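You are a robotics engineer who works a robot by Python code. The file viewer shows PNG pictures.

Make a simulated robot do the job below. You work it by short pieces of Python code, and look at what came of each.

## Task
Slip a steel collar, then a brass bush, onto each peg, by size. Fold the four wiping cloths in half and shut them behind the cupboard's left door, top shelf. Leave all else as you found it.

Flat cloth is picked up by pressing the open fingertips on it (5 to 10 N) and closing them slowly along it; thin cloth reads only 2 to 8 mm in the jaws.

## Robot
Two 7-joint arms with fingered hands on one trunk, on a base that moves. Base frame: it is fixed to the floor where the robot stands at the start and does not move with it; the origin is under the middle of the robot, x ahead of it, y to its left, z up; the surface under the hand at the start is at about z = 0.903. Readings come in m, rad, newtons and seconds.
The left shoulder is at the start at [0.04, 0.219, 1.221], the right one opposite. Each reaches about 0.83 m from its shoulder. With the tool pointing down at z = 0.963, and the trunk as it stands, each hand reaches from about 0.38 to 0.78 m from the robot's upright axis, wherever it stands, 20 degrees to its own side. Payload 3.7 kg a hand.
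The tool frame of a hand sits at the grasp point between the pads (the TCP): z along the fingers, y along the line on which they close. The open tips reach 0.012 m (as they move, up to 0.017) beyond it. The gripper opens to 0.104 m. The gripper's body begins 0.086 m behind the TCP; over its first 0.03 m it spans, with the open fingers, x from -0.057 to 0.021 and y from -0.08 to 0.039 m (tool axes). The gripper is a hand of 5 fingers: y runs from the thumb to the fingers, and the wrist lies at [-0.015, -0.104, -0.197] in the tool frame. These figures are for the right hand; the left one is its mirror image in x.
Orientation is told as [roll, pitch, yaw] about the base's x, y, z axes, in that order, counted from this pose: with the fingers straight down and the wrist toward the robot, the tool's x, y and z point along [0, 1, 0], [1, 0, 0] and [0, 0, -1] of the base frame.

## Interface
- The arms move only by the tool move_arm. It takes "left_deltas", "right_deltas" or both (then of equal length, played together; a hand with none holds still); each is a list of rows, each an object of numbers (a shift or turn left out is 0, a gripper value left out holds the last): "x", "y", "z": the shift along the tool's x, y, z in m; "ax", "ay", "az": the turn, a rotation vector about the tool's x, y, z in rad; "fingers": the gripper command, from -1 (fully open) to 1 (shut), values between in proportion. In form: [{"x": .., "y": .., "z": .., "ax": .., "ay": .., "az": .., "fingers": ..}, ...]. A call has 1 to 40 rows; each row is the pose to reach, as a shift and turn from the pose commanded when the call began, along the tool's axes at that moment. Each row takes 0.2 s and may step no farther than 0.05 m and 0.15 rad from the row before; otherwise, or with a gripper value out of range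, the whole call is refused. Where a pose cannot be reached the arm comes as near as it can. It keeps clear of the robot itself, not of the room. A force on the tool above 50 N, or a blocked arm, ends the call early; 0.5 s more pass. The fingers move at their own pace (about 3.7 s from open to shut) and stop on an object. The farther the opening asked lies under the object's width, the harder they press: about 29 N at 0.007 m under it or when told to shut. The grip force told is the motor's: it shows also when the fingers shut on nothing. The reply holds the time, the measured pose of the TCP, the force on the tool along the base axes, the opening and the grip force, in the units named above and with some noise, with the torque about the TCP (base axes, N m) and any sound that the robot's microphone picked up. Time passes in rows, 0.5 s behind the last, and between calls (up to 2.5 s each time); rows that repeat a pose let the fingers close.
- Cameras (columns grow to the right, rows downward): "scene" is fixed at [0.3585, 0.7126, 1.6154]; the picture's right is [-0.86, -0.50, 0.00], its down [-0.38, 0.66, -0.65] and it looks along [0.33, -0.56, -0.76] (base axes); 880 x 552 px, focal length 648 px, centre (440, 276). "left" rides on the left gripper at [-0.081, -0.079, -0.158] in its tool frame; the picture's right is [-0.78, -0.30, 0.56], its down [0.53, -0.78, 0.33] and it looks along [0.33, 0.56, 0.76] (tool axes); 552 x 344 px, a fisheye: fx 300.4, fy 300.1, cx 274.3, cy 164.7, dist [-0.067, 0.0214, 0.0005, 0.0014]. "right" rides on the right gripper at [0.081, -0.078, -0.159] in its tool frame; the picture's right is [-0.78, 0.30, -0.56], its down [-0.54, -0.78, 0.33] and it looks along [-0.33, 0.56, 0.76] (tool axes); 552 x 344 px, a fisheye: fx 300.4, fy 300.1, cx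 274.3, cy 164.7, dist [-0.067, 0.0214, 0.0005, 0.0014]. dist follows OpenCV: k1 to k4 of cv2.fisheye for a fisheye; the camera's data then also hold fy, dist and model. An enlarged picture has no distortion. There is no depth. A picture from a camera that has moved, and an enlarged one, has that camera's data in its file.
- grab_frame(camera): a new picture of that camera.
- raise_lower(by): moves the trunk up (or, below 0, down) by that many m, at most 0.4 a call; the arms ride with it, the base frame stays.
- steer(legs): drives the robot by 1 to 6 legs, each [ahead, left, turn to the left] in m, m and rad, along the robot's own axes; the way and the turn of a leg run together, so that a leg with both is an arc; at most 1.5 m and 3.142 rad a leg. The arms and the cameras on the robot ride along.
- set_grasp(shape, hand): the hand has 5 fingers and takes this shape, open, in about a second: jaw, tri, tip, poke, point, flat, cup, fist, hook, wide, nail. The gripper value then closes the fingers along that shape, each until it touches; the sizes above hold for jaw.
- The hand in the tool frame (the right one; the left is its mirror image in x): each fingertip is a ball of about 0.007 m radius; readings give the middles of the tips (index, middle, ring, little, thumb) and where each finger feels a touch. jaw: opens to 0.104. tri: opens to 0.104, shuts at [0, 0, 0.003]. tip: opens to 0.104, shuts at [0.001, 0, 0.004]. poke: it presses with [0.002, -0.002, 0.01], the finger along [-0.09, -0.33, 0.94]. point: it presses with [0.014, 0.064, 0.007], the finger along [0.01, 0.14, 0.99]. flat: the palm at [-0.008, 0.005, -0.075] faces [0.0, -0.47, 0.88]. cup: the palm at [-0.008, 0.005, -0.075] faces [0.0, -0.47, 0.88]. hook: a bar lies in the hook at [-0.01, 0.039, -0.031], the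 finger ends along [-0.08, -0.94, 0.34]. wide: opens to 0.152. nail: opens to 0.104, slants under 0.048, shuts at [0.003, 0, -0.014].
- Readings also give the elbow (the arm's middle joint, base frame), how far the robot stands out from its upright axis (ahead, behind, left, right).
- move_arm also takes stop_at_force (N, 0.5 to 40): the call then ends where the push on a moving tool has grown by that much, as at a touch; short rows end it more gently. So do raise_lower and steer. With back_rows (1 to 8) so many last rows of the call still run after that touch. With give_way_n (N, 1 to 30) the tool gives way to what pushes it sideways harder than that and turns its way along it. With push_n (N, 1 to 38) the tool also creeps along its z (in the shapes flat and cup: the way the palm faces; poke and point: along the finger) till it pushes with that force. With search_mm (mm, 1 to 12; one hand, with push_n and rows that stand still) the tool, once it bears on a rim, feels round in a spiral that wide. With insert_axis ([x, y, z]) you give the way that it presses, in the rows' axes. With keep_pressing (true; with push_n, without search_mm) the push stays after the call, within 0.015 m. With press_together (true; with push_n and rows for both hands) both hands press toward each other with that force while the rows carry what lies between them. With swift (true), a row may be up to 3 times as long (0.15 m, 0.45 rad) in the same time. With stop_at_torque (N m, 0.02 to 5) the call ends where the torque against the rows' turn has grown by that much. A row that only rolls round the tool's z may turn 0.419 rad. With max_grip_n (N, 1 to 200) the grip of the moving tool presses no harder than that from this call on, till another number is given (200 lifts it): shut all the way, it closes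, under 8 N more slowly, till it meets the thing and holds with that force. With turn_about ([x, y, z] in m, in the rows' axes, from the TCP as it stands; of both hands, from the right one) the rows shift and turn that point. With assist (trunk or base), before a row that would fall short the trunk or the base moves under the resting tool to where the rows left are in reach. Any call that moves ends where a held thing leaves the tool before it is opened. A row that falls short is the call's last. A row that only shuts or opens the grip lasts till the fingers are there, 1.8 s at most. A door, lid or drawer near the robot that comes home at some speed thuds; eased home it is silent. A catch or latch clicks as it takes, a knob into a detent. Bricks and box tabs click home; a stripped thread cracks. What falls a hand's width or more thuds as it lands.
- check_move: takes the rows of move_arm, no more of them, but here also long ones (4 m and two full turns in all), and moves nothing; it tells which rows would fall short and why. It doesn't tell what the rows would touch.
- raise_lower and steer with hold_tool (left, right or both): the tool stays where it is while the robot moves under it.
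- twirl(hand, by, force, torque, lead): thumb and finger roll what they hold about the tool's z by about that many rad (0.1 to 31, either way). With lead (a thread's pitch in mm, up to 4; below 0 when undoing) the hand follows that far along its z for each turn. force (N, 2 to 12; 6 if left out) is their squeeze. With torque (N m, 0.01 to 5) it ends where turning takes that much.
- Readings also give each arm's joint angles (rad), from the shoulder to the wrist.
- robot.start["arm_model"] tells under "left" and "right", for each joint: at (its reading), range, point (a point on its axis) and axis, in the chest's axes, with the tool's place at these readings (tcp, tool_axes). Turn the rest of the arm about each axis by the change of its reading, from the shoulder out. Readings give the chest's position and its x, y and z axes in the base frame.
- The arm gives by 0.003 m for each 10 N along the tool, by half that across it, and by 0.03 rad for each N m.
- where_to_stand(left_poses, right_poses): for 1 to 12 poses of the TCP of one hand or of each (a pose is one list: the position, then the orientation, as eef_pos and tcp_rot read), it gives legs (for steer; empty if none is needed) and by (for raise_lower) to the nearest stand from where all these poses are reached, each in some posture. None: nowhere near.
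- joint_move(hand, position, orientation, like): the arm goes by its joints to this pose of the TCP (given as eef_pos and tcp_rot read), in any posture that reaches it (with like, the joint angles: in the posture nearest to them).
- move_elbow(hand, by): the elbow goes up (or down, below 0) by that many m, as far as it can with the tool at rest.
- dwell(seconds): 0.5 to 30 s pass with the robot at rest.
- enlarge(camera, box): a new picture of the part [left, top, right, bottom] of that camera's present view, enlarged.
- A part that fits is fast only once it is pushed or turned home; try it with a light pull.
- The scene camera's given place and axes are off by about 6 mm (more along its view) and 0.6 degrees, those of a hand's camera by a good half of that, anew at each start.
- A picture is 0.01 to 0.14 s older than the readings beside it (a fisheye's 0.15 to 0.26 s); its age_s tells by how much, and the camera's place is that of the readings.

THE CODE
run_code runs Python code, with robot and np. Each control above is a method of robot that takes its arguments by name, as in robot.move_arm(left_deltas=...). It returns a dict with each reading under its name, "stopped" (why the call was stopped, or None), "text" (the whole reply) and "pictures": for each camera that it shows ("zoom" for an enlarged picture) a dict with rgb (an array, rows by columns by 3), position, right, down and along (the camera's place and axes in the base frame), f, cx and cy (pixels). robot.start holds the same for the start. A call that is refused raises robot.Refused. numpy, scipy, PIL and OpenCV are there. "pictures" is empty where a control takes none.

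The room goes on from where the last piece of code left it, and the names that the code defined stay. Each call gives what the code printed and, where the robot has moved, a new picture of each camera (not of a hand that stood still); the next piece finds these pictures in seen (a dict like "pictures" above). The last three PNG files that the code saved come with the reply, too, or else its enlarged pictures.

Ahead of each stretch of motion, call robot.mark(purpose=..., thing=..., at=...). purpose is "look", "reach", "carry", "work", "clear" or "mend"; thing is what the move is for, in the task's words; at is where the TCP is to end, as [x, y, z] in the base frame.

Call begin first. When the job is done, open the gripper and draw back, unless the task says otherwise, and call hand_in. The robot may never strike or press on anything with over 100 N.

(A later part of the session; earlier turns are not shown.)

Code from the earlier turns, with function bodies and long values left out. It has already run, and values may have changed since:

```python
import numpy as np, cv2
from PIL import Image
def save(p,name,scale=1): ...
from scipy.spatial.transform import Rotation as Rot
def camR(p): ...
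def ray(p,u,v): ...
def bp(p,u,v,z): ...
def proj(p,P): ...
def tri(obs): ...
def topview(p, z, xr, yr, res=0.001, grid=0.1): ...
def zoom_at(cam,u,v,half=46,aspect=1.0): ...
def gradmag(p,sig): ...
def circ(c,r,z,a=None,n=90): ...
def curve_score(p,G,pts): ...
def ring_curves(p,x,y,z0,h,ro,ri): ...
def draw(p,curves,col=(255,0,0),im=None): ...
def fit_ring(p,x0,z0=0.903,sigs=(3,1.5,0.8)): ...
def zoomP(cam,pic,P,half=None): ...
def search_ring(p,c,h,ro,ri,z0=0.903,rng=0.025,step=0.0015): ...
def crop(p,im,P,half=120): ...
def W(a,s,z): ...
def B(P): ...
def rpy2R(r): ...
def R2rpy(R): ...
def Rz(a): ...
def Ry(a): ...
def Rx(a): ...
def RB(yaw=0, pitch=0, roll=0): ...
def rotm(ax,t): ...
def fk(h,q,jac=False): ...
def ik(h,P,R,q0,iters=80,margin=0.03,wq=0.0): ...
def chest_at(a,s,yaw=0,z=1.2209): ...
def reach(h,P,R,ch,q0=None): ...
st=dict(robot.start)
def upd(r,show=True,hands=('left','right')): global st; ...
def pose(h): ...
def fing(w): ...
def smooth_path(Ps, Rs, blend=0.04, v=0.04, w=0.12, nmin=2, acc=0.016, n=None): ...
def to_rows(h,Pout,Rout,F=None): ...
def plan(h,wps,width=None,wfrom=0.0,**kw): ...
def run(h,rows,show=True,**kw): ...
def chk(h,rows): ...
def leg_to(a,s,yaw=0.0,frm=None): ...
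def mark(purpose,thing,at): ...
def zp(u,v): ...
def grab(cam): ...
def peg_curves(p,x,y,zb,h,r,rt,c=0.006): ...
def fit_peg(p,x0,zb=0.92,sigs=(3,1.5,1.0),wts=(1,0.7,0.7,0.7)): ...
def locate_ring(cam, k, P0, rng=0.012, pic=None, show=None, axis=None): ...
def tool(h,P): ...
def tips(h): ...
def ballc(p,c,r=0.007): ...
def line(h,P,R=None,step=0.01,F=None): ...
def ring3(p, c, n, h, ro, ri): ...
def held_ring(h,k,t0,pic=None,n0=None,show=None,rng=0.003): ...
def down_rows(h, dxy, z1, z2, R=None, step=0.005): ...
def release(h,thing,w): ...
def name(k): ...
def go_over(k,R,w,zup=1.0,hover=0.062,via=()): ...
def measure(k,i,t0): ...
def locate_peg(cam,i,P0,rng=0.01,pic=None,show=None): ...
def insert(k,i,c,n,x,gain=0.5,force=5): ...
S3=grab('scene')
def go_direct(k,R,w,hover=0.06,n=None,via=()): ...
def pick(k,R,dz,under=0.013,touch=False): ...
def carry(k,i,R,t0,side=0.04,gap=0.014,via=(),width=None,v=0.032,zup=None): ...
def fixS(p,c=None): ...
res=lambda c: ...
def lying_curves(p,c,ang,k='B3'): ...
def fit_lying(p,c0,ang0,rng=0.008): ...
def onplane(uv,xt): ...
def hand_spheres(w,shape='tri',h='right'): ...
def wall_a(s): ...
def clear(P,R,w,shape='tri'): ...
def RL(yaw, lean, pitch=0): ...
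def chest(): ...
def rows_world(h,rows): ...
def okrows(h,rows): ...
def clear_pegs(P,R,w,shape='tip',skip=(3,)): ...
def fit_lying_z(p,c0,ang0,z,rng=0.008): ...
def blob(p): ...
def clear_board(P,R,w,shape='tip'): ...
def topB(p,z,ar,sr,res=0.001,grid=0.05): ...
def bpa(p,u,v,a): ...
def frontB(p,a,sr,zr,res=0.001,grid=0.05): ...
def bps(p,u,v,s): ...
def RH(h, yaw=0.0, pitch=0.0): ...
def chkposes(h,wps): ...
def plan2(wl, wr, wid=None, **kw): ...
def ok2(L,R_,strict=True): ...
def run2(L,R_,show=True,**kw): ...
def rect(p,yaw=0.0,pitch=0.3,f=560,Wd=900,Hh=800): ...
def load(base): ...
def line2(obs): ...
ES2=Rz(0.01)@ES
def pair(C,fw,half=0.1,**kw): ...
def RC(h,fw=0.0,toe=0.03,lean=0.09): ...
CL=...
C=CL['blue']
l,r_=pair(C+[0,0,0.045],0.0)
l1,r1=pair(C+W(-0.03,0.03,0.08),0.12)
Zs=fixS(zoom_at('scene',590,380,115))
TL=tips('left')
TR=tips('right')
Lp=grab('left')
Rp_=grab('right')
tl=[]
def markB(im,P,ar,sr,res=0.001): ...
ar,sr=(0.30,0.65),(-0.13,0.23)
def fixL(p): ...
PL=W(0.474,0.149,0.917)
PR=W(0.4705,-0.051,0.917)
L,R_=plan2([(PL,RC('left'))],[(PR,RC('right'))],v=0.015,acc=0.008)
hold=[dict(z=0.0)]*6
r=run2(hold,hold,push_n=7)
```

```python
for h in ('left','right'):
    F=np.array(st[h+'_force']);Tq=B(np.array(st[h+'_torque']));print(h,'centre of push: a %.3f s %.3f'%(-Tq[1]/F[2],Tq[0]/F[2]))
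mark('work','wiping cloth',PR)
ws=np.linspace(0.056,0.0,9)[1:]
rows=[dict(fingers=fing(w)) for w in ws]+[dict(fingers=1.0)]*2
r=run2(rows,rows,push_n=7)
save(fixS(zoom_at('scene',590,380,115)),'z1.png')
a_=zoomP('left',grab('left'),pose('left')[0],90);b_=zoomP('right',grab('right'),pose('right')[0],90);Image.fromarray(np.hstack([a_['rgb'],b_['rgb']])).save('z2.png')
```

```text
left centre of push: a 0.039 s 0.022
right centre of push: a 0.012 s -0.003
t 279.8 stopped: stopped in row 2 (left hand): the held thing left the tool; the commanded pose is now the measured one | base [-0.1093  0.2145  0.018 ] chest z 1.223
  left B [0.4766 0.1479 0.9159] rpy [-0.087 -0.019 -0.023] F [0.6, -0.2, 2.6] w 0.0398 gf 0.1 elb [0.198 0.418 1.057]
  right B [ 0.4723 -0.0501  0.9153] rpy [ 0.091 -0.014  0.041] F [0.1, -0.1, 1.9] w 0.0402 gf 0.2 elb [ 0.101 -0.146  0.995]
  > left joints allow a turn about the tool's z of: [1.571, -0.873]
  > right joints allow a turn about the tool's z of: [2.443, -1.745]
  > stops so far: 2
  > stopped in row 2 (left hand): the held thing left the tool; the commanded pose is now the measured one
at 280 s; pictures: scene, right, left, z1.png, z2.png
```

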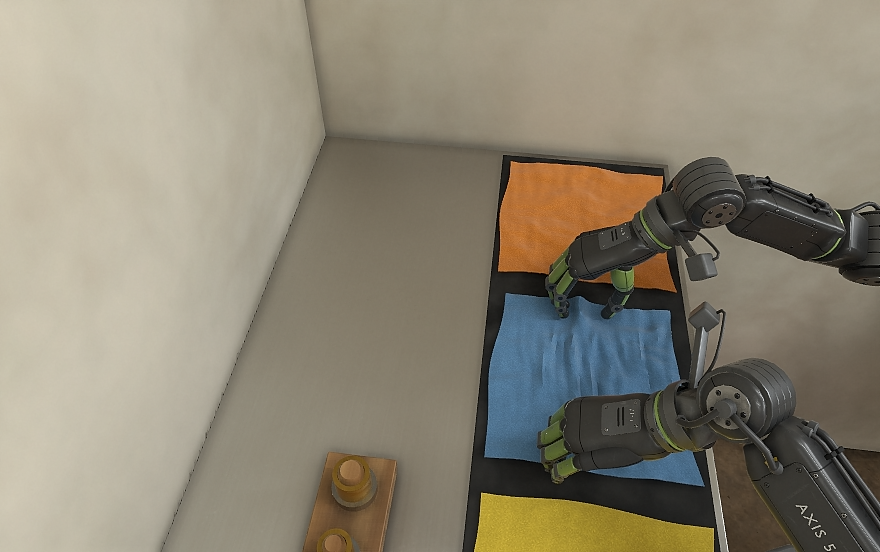

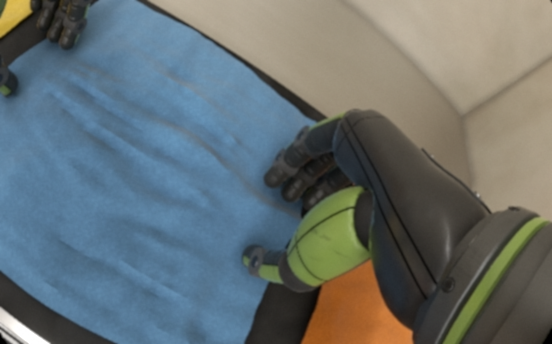

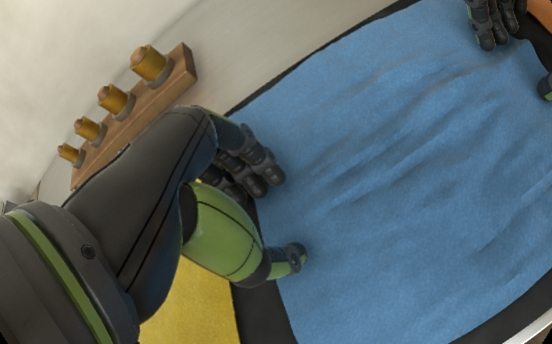

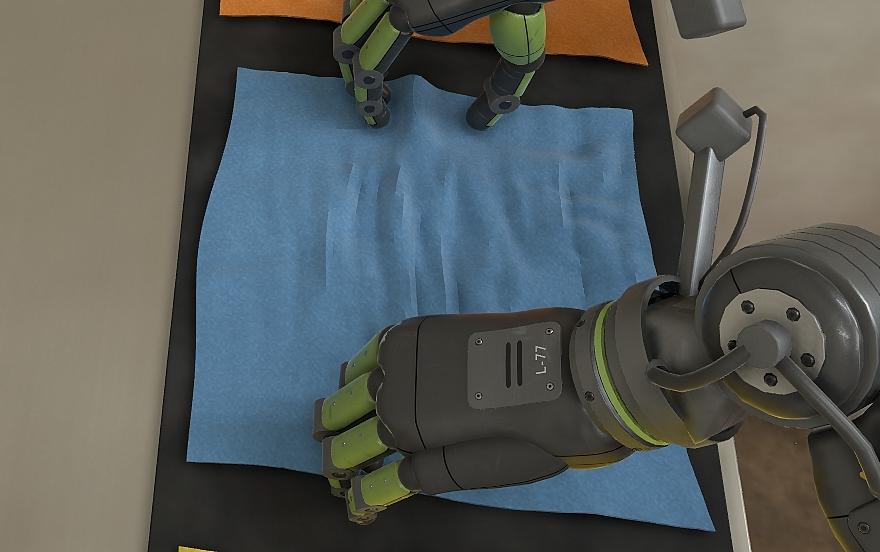

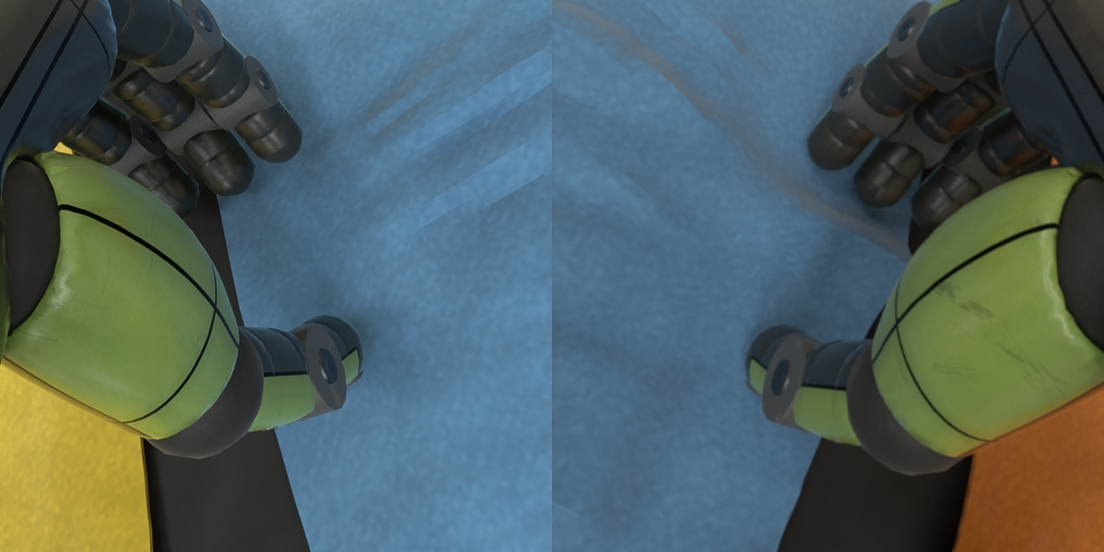

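```python
S5=fixS(grab('scene'));TL=tips('left');TR=tips('right');print(B(TL[[0,1,4]]),B(TR[[0,1,4]]))
Image.fromarray(np.hstack([markB(topB(p,0.902,ar,sr,0.0007),np.vstack([TL,TR]),ar,sr,0.0007) for p in (S5,fixS(S3))])).save('z3.png')
for n_,uv in (('BR',(237,68)),('FR',(632,110)),('BL',(187,461)),('FL',(714,530))): print(n_,B(bp(Zs,*uv,0.902)))
for n_,uv in (('BR0',(222,69)),('FR0',(664,121)),('BL0',(179,463)),('FL0',(716,542))): print(n_,B(bp(Zs,*uv,0.902)))
```

```text
[[0.5046 0.1411 0.9135]
 [0.5047 0.1581 0.9115]
 [0.449  0.1489 0.913 ]] [[ 0.501  -0.0428  0.9123]
 [ 0.4996 -0.0591  0.9095]
 [ 0.4446 -0.0508  0.912 ]]
BR [ 0.5839 -0.0747  0.902 ]
FR [ 0.3577 -0.0765  0.902 ]
BL [0.5895 0.1723 0.902 ]
FL [0.3415 0.1713 0.902 ]
BR0 [ 0.5925 -0.0727  0.902 ]
FR0 [ 0.3403 -0.0711  0.902 ]
BL0 [0.5932 0.1739 0.902 ]
FL0 [0.3413 0.1771 0.902 ]
at 280 s; pictures: z3.png
```

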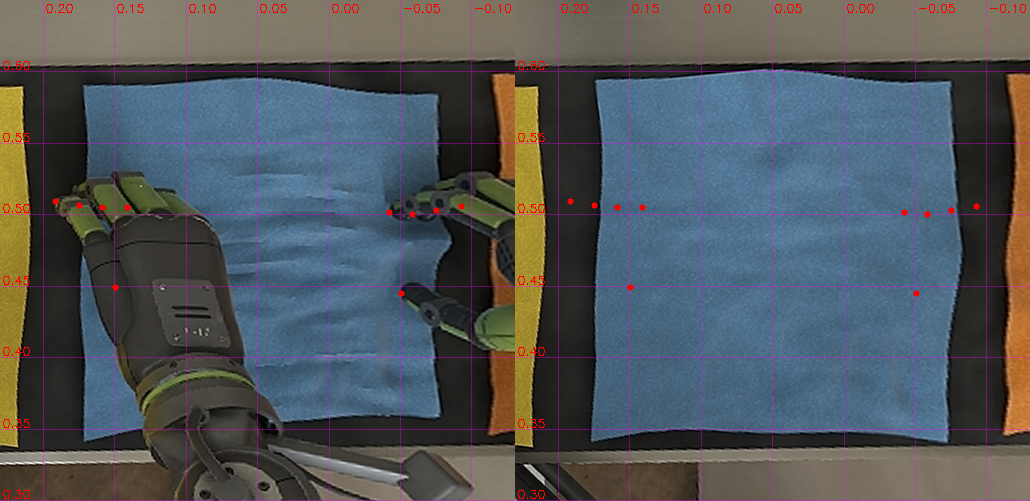

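```python
RLc=RC('left',0.045,0.06,0.04);PL=W(0.470,0.146,0.9165);P,R0=pose('left')
mark('mend','wiping cloth',PL)
Po=[P+[0,0,0.004],PL+[0,0,0.004],PL+[0,0,0.004],PL];Ro=[R0,RLc,RLc,RLc]
rows=to_rows('left',Po,Ro,[None,fing(0.054),fing(0.054),fing(0.054)]);okrows('left',rows)
r=run('left',rows,show=False)
def cop():
    for h in ('left','right'):
        F=np.array(st[h+'_force']);Tq=B(np.array(st[h+'_torque']));print(h,'Fz %.1f centre of push: a %.3f s %.3f'%(F[2],-Tq[1]/F[2],Tq[0]/F[2]))
r=run2(hold[:5],hold[:5],push_n=7);cop()
```

```text
t 282.6 stopped: None | base [-0.1092  0.2144  0.018 ] chest z 1.2231
  left B [0.4697 0.1464 0.9157] rpy [-0.042 -0.038 -0.049] F [0.2, 0.9, 7.5] w 0.0538 gf 0.0 elb [0.197 0.416 1.057]
  right B [ 0.4725 -0.0502  0.915 ] rpy [ 0.089 -0.014  0.041] F [-1.8, -1.5, 7.4] w 0.0425 gf 0.0 elb [ 0.102 -0.145  0.996]
  > left joints allow a turn about the tool's z of: [1.571, -0.873]
  > right joints allow a turn about the tool's z of: [2.269, -1.745]
  > stops so far: 2
left Fz 7.5 centre of push: a -0.032 s 0.010
right Fz 7.4 centre of push: a -0.004 s 0.000
at 283 s; pictures: scene, left
```

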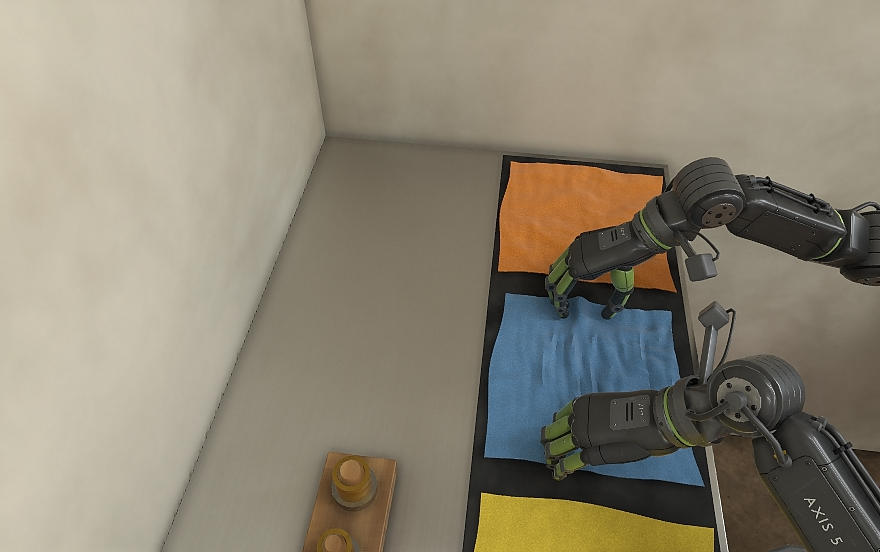

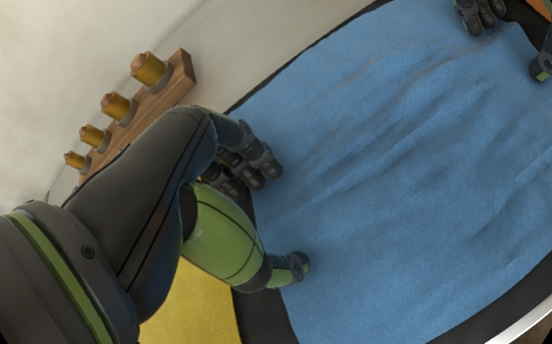

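```python
P,R0=pose('left');rv=R0.T@(ES2*0.016)
rowL=[dict(ax=float(rv[0]),ay=float(rv[1]),az=float(rv[2]))]*4
r=run2(rowL,hold[:4],push_n=7);cop()
F=np.array(st['left_force']);ca=-B(np.array(st['left_torque']))[1]/F[2]
if abs(ca)<0.018:
    mark('work','wiping cloth',PR)
    rows=[dict(fingers=1.0)]*3
    r=run2(rows,rows,push_n=7)
    save(fixS(zoom_at('scene',590,380,115)),'z1.png')
    a_=zoomP('left',grab('left'),pose('left')[0],90);b_=zoomP('right',grab('right'),pose('right')[0],90);Image.fromarray(np.hstack([a_['rgb'],b_['rgb']])).save('z2.png')
```

```text
t 283.9 stopped: None | base [-0.1092  0.2144  0.018 ] chest z 1.2231
  left B [0.4699 0.1469 0.915 ] rpy [-0.042 -0.026 -0.051] F [0.4, 1.3, 6.7] w 0.0538 gf 0.1 elb [0.198 0.415 1.058]
  right B [ 0.4727 -0.0503  0.9156] rpy [ 0.089 -0.012  0.041] F [-2.0, -1.3, 8.5] w 0.0402 gf 0.1 elb [ 0.102 -0.145  0.996]
  > left joints allow a turn about the tool's z of: [1.571, -0.873]
  > right joints allow a turn about the tool's z of: [2.269, -1.745]
  > stops so far: 2
left Fz 6.7 centre of push: a -0.029 s 0.012
right Fz 8.5 centre of push: a -0.003 s -0.001
at 284 s; pictures: scene
```

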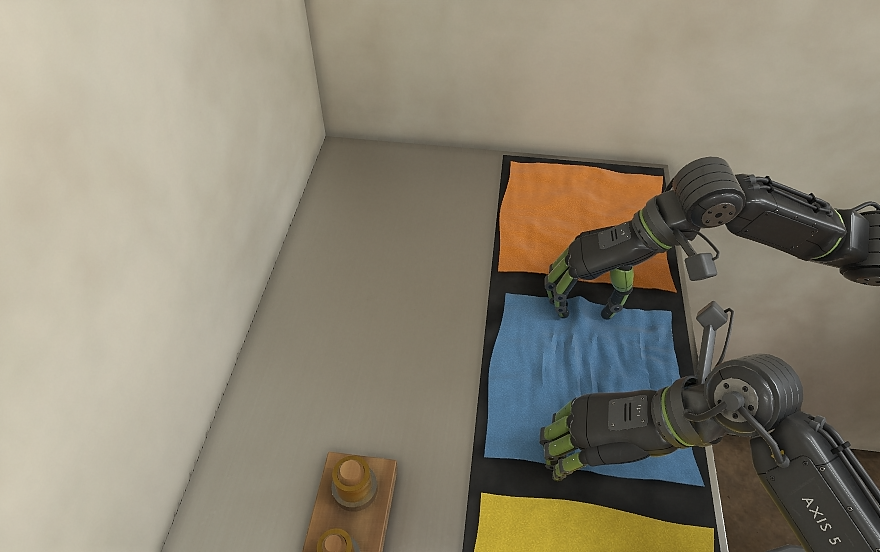

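```python
P,R0=pose('left');rv=R0.T@(ES2*0.02)
rowL=[dict(ax=float(rv[0]),ay=float(rv[1]),az=float(rv[2]))]*4
r=run2(rowL,hold[:4],push_n=7);cop()
F=np.array(st['left_force']);ca=-B(np.array(st['left_torque']))[1]/F[2]
def lookgrips(sc=None):
    if sc: save(fixS(zoom_at('scene',*sc)),'z1.png')
    a_=zoomP('left',grab('left'),pose('left')[0],90);b_=zoomP('right',grab('right'),pose('right')[0],90);Image.fromarray(np.hstack([a_['rgb'],b_['rgb']])).save('z2.png')
if abs(ca)<0.02:
    mark('work','wiping cloth',PR)
    rows=[dict(fingers=1.0)]*3
    r=run2(rows,rows,push_n=7);lookgrips((590,380,115))
```

```text
t 285.2 stopped: None | base [-0.1092  0.2144  0.018 ] chest z 1.223
  left B [0.4706 0.1468 0.915 ] rpy [-0.042 -0.012 -0.051] F [-0.7, 0.3, 7.9] w 0.0554 gf 0.0 elb [0.198 0.414 1.059]
  right B [ 0.4725 -0.0505  0.9149] rpy [ 0.087 -0.016  0.04 ] F [0.4, -1.8, 6.1] w 0.0437 gf 0.0 elb [ 0.101 -0.145  0.996]
  > left joints allow a turn about the tool's z of: [1.571, -0.698]
  > right joints allow a turn about the tool's z of: [2.269, -1.745]
  > stops so far: 2
left Fz 7.9 centre of push: a -0.002 s 0.012
right Fz 6.1 centre of push: a -0.002 s -0.001
t 287.7 stopped: stopped in row 1 (left hand): the held thing left the tool; the commanded pose is now the measured one | base [-0.1093  0.2145  0.018 ] chest z 1.2232
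  left B [0.4705 0.1461 0.9147] rpy [-0.042 -0.016 -0.051] F [-0.9, -0.7, 3.4] w 0.0097 gf 0.1 elb [0.198 0.414 1.059]
  right B [ 0.4722 -0.05    0.9149] rpy [ 0.091 -0.012  0.041] F [0.3, 0.3, 0.2] w 0.009 gf 28.6 elb [ 0.101 -0.145  0.996]
  > left joints allow a turn about the tool's z of: [1.571, -0.873]
  > right joints allow a turn about the tool's z of: [2.269, -1.745]
  > stops so far: 2
  > stopped in row 1 (left hand): the held thing left the tool; the commanded pose is now the measured one
at 288 s; pictures: scene, right, left, z1.png, z2.png
```

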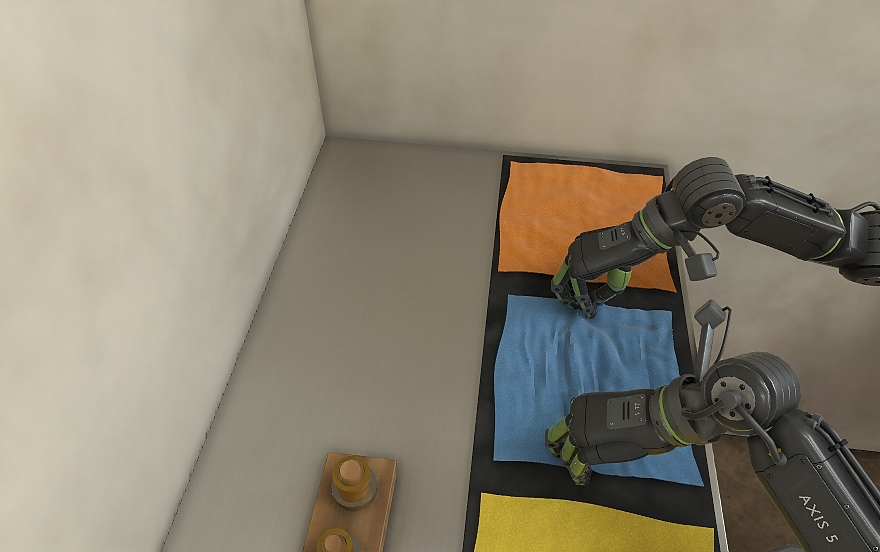

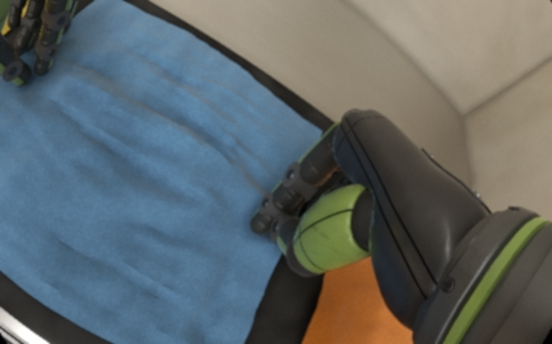

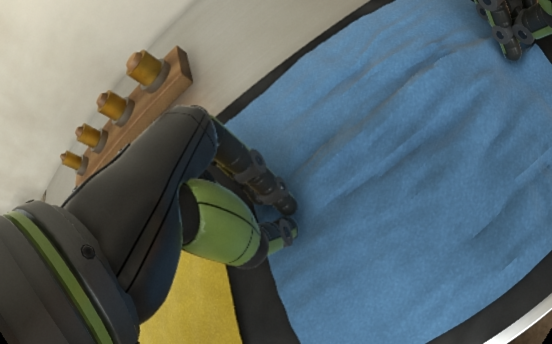

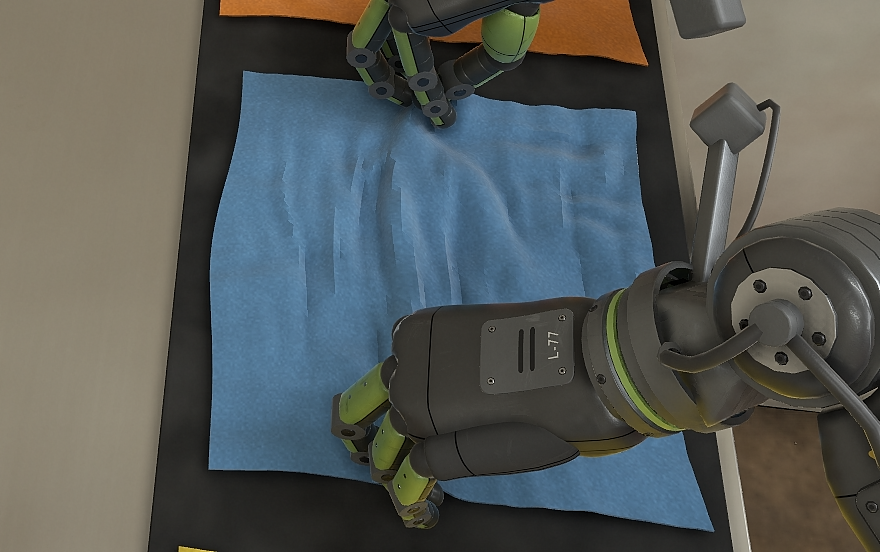

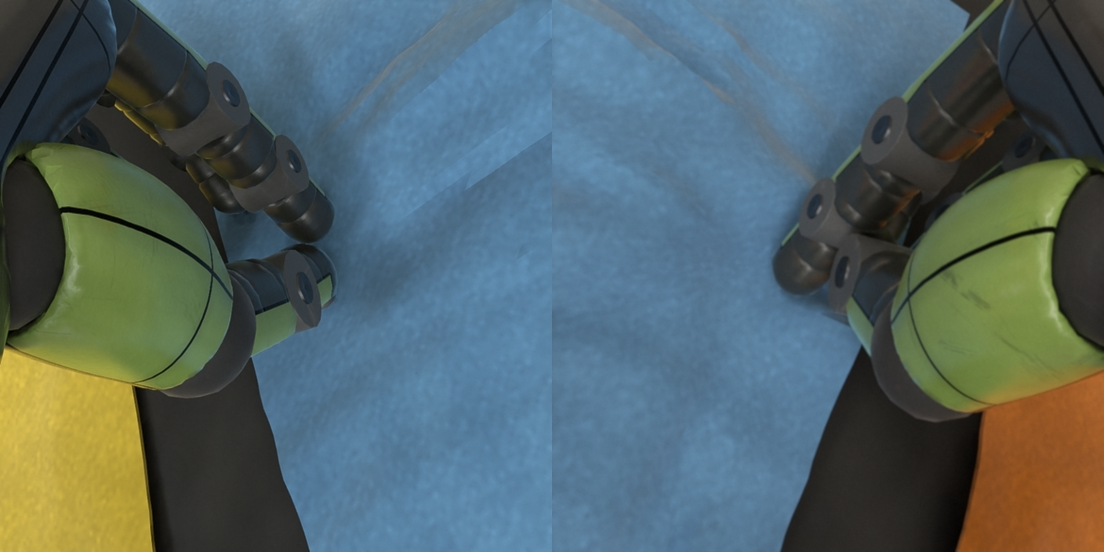

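```python
print(st['text'])
TL=tips('left');TR=tips('right');print(B(TL),B(TR))
save(fixS(zoom_at('scene',587,305,46)),'z1.png')
save(zoomP('left',grab('left'),pose('right')[0],32),'z2.png');save(zoomP('right',grab('right'),pose('left')[0],32),'z3.png')
```

```text
clock: 287.7
left_eef_pos: [0.378, 0.3159, 0.9147]
left_tcp_rot: [-0.042, -0.016, 0.344]
left_force: [-0.9, -0.7, 3.4]
left_torque: [0.08, -0.03, 0.03]
left_grip_width: 0.0097
left_gripper_force: 0.1
left_shape: jaw
left_fingertips: [[-0.0049, 0.0038, 0.0045], [0.011, 0.0219, 0.0026], [0.0278, 0.0073, 0.0009], [0.0425, 0.0099, -0.012], [0.0002, -0.0098, 0.0034]]
left_joint angles: [0.991, -0.028, -1.063, 1.246, 0.316, -1.379, 0.974]
left_elbow: [0.0238, 0.458, 1.0591]
right_eef_pos: [0.4551, 0.1356, 0.9149]
right_tcp_rot: [0.091, -0.012, 0.436]
right_force: [0.3, 0.3, 0.2]
right_torque: [0.01, 0.01, 0.03]
right_grip_width: 0.009
right_gripper_force: 28.6
right_shape: jaw
right_fingertips: [[0.0053, -0.0081, 0.0002], [-0.0108, 0.0135, 0.0011], [-0.0284, 0.005, 0.0], [-0.043, 0.0072, -0.0122], [-0.004, 0.0032, -0.005]]
right_joint angles: [0.562, 0.494, -0.241, 1.6, 0.546, -1.368, 0.243]
right_elbow: [0.1489, -0.0951, 0.9959]
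left joints allow a turn about the tool's z of: [1.571, -0.873]
right joints allow a turn about the tool's z of: [2.269, -1.745]
trunk travel left (down, up): [-0.461, 0.011]
robot x, y, heading: [-0.1834, 0.1559, 0.413]
stands out: [0.64, 0.3, 0.28, 0.44]
chest position: [-0.182, 0.1579, 1.2232]
chest axes: [[0.9182, 0.3961, -0.0021], [-0.3961, 0.9182, 0.0013], [0.0025, -0.0003, 1.0]]
stops so far: 2
stopped in row 1 (left hand): the held thing left the tool; the commanded pose is now the measured one
[[0.4741 0.1408 0.9105]
 [0.4929 0.1559 0.912 ]
 [0.4792 0.1734 0.9128]
 [0.4824 0.1885 0.9251]
 [0.4607 0.1467 0.9111]] [[ 0.4639 -0.045   0.9151]
 [ 0.4862 -0.0601  0.913 ]
 [ 0.4784 -0.078   0.9124]
 [ 0.4811 -0.0936  0.9232]
 [ 0.4756 -0.0543  0.9196]]
at 288 s; pictures: z1.png, z2.png, z3.png
```

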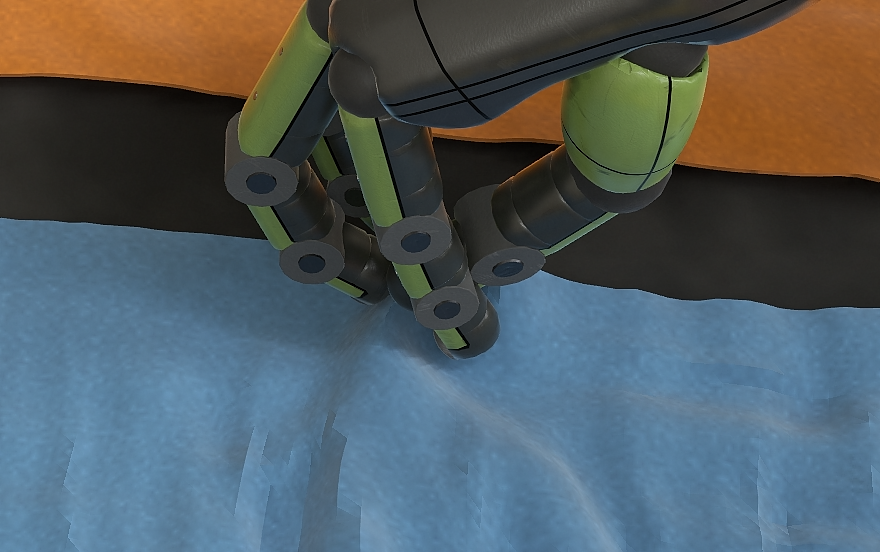

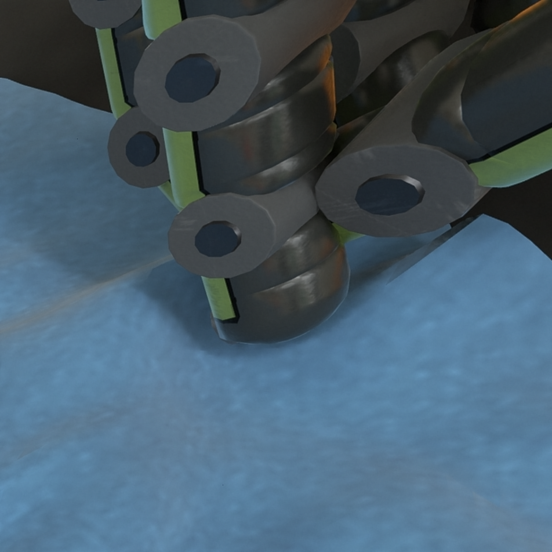

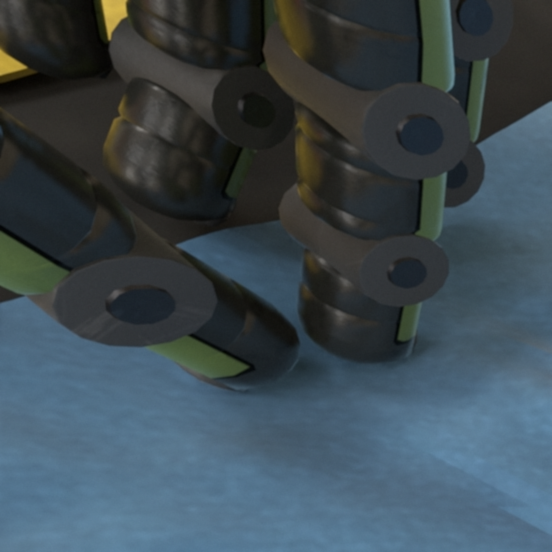

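```python
mark('mend','wiping cloth',pose('right')[0]+[0,0,0.025])
L,R_=plan2([(pose('left')[0]+[0,0,0.025],None)],[(pose('right')[0]+[0,0,0.025],None)],v=0.01,acc=0.006)
for row_ in L: row_['fingers']=1.0
r=run2(L,R_)
save(fixS(zoom_at('scene',590,380,115)),'z1.png')
save(zoomP('left',grab('left'),pose('right')[0]-[0,0,0.02],45),'z2.png');save(zoomP('right',grab('right'),pose('left')[0]-[0,0,0.02],45),'z3.png')
```

```text
t 289.5 stopped: None | base [-0.1092  0.2144  0.018 ] chest z 1.2231
  left B [0.4716 0.1468 0.9381] rpy [-0.04  -0.014 -0.051] F [0.2, -0.3, -0.2] w 0.0 gf 0.0 elb [0.203 0.414 1.067]
  right B [ 0.4734 -0.0499  0.94  ] rpy [ 0.089 -0.012  0.042] F [0.2, -0.3, -0.4] w 0.0027 gf 28.8 elb [ 0.11  -0.148  1.004]
  > left joints allow a turn about the tool's z of: [1.571, -0.873]
  > right joints allow a turn about the tool's z of: [2.443, -1.745]
  > stops so far: 2
at 290 s; pictures: scene, right, left, z1.png, z2.png, z3.png
```

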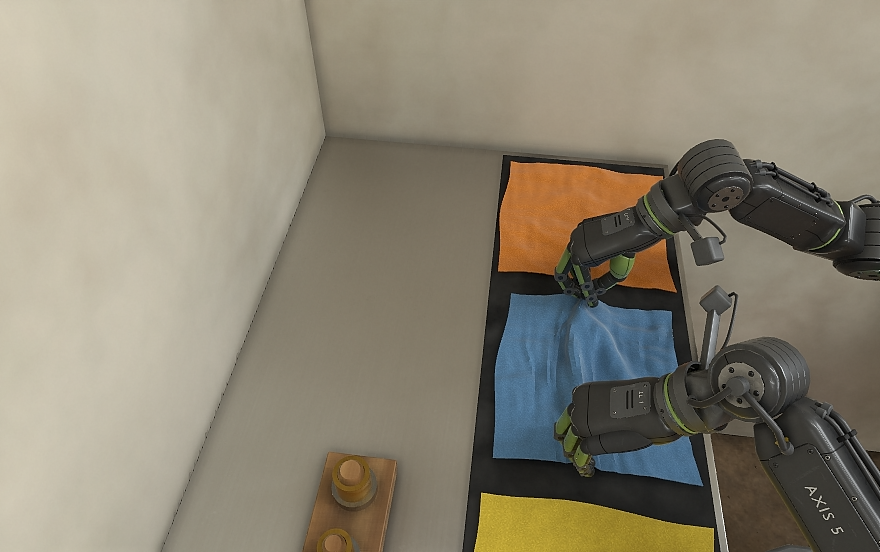

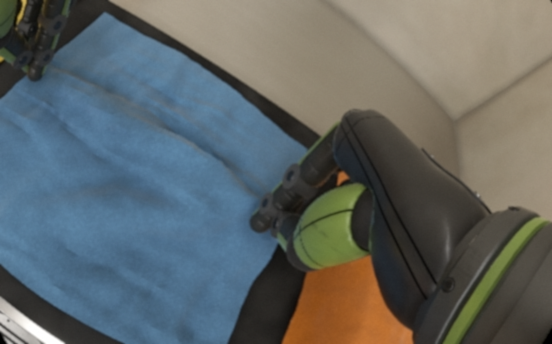

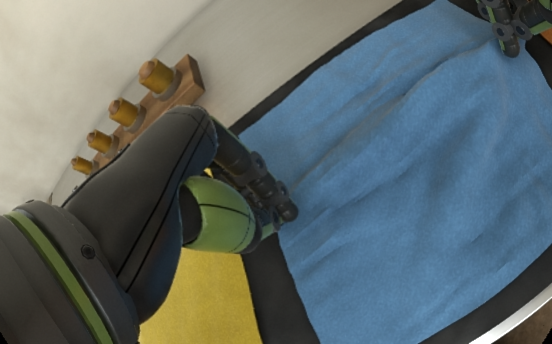

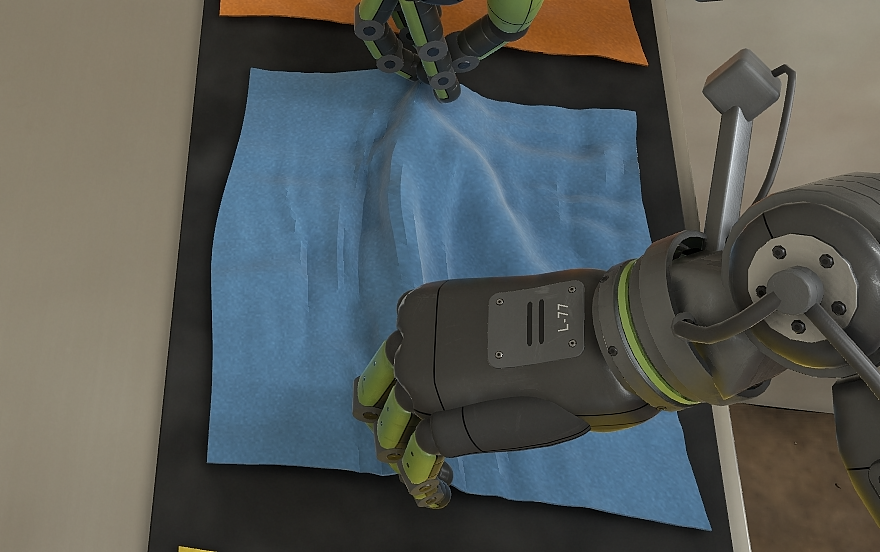

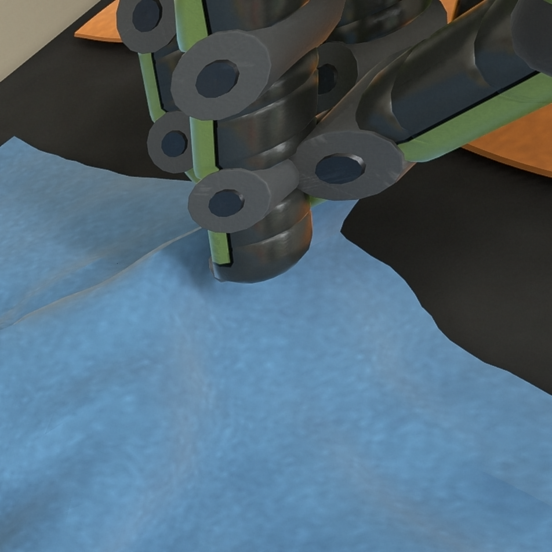

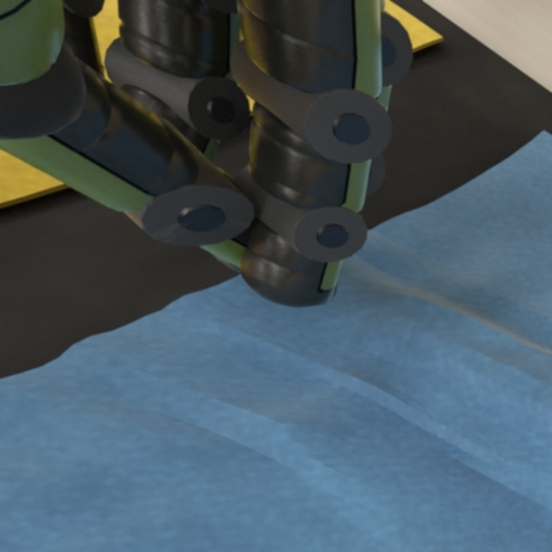

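```python
PL=W(0.463,0.146,0.917);RLc=RC('left',0.008,0.06,0.05)
mark('mend','wiping cloth',PL)
r=upd(robot.set_grasp(shape='tip',hand='left'),show=False)
rows=plan('left',[(PL,RLc)],width=0.07,n=6);okrows('left',rows)
r=run('left',rows,show=False)
r=run('left',hold[:5],push_n=6);cop();print(st['left_fingertips'])
```

```text
t 293.7 stopped: None | base [-0.1093  0.2145  0.018 ] chest z 1.223
  left B [0.4637 0.1444 0.9144] rpy [-0.052 -0.014 -0.051] F [-1.4, 0.0, 8.0] w 0.0706 gf 11.5 elb [0.195 0.416 1.054]
  > left joints allow a turn about the tool's z of: [1.745, -0.873]
  > stops so far: 2
left Fz 8.0 centre of push: a -0.004 s 0.004
right Fz -0.5 centre of push: a -0.017 s -0.145
[[0.0006, 0.04, 0.0042], [0.0084, -0.0025, -0.0477], [0.0247, -0.0063, -0.0556], [0.0355, -0.0081, -0.0619], [0.0002, -0.0444, 0.0038]]
at 294 s; pictures: scene, left
```

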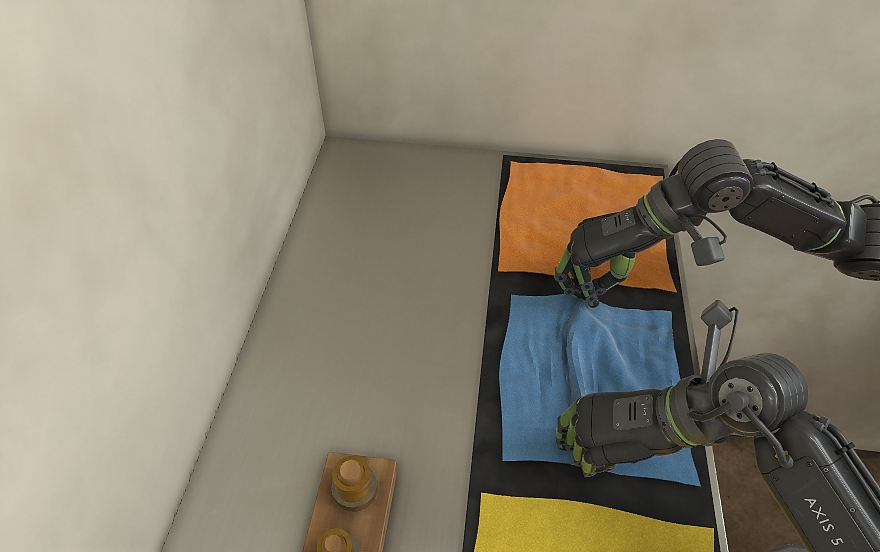

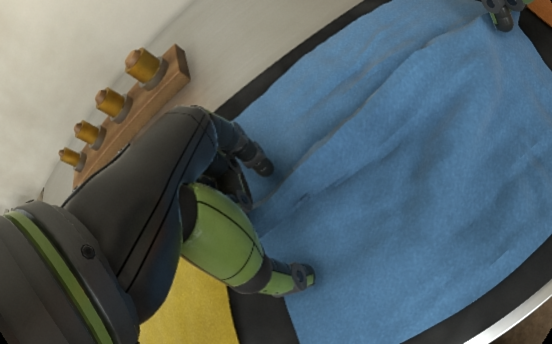

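```python
mark('work','wiping cloth',PL)
r=run('left',[dict(fingers=1.0)]*3);print(st['left_fingertips'])
save(fixS(zoom_at('scene',590,380,115)),'z1.png');save(zoomP('right',grab('right'),pose('left')[0],45),'z3.png')
```

```text
t 295.7 stopped: None | base [-0.1092  0.2144  0.018 ] chest z 1.2229
  left B [0.4638 0.1439 0.9144] rpy [-0.054 -0.019 -0.053] F [2.0, -1.1, 6.3] w 0.0129 gf 29.4 elb [0.195 0.416 1.053]
  > left joints allow a turn about the tool's z of: [1.745, -0.873]
  > stops so far: 2
[[-0.0026, 0.0072, 0.0013], [0.009, -0.002, -0.058], [0.0251, -0.0056, -0.0654], [0.0368, -0.0062, -0.0702], [-0.0025, -0.0078, 0.0013]]
at 296 s; pictures: scene, left, z1.png, z3.png
```

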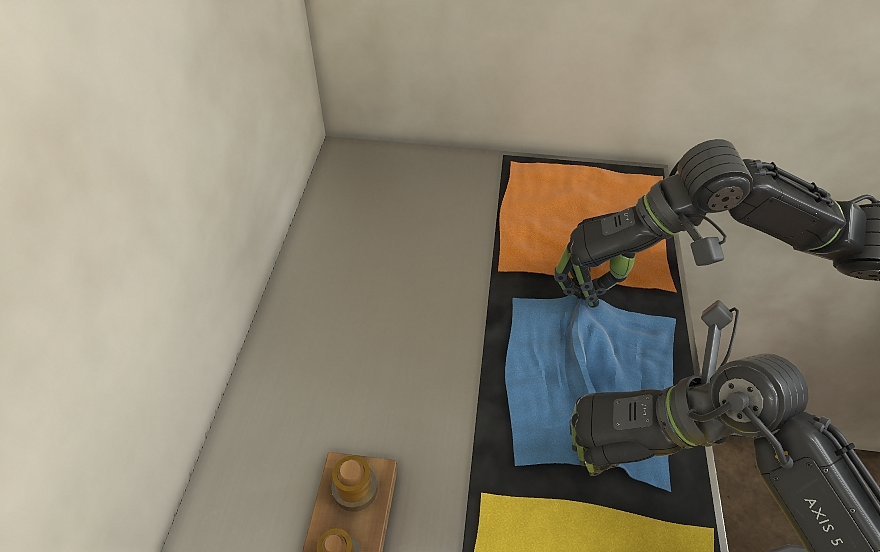

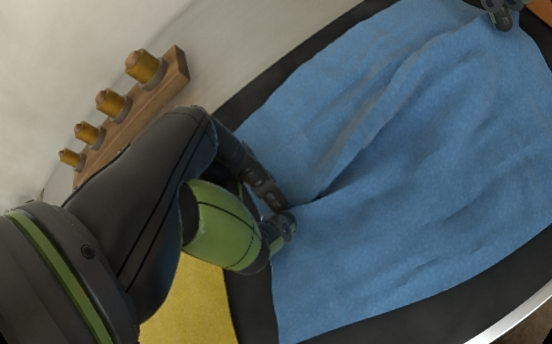

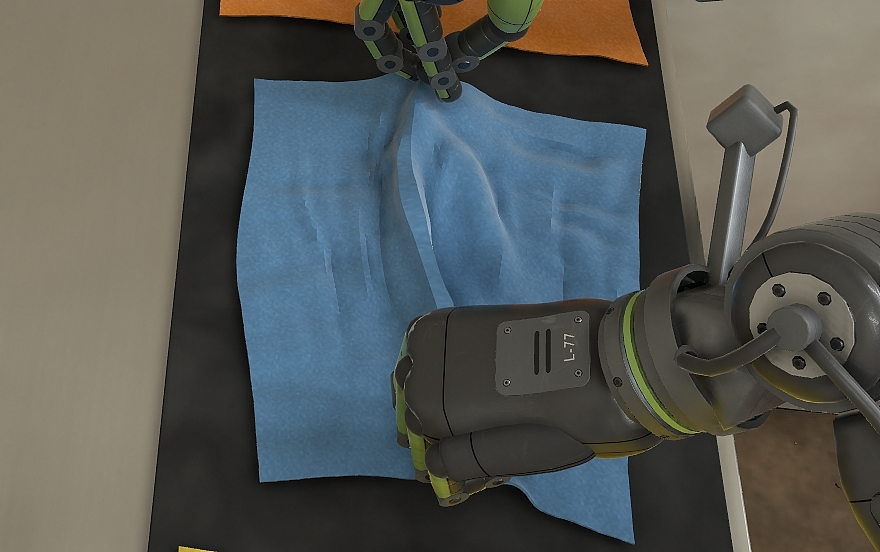

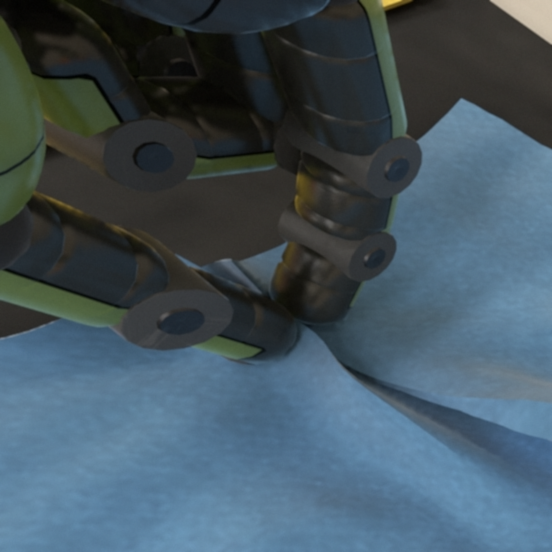

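```python
C=W(0.46,0.048,1.05);l,r_=pair(C,0.25,0.0985)
mark('work','wiping cloth',r_[0])
PLn,RLn=pose('left');PRn,RRn=pose('right')
L,R_=plan2([(np.r_[PLn[:2],0.99],RC('left',0.05)),l],[(np.r_[PRn[:2],0.99],RC('right',0.05)),r_],v=0.018,acc=0.006,blend=0.02);print(ok2(L,R_))
r=run2(L,R_)
save(fixS(zoom_at('scene',600,370,130)),'z1.png')
```

```text
every row is in reach
t 298.3 stopped: None | base [-0.1092  0.2144  0.018 ] chest z 1.2228
  left B [0.4591 0.1472 1.047 ] rpy [-0.073 -0.238 -0.022] F [-0.2, -0.4, -0.4] w 0.0039 gf 28.9 elb [0.214 0.428 1.088]
  right B [ 0.4605 -0.0502  1.0507] rpy [ 0.082 -0.251  0.043] F [0.1, -0.1, -0.6] w 0.0027 gf 28.5 elb [ 0.109 -0.165  1.016]
  > left joints allow a turn about the tool's z of: [2.269, -0.873]
  > right joints allow a turn about the tool's z of: [1.047, -3.316]
  > stops so far: 2
at 299 s; pictures: scene, right, left, z1.png
```

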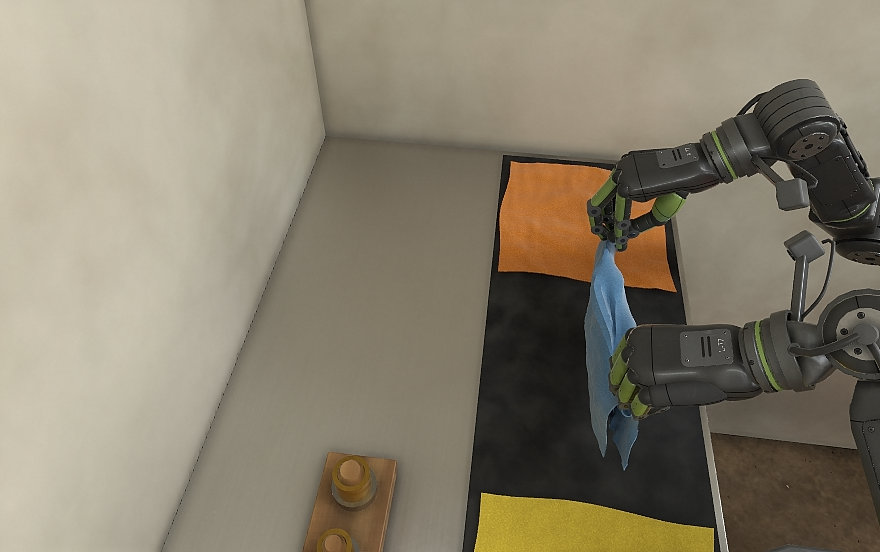

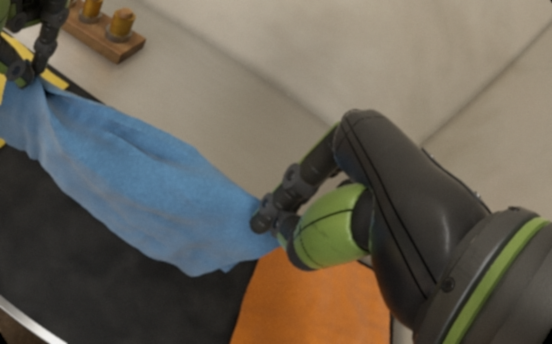

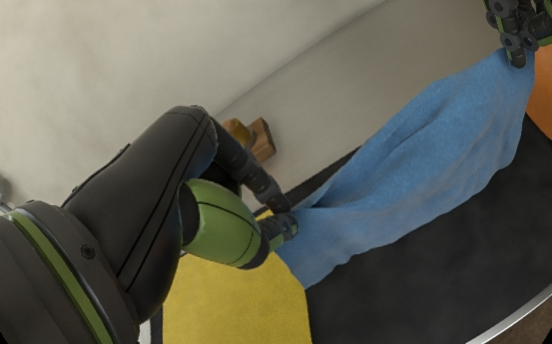

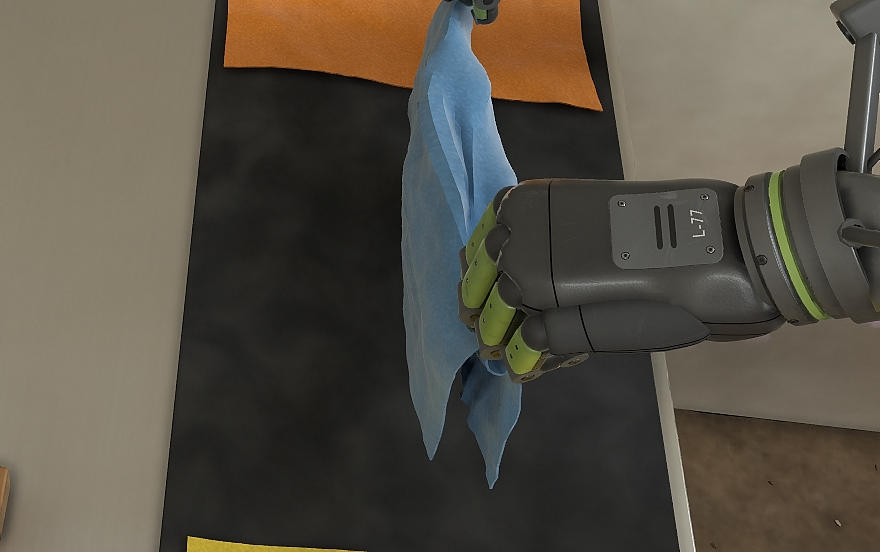

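```python
Sz=fixS(zoom_at('scene',610,350,130))
Za=robot.enlarge(camera='right',box=[0,40,300,300])['pictures']['zoom'];save(Za,'z1.png',1.5)
Zb=robot.enlarge(camera='left',box=[250,30,552,300])['pictures']['zoom'];save(Zb,'z2.png',1.5)
save(fixS(zoom_at('scene',615,430,46)),'z3.png')
```

```text
at 299 s; pictures: z1.png, z2.png, z3.png
```

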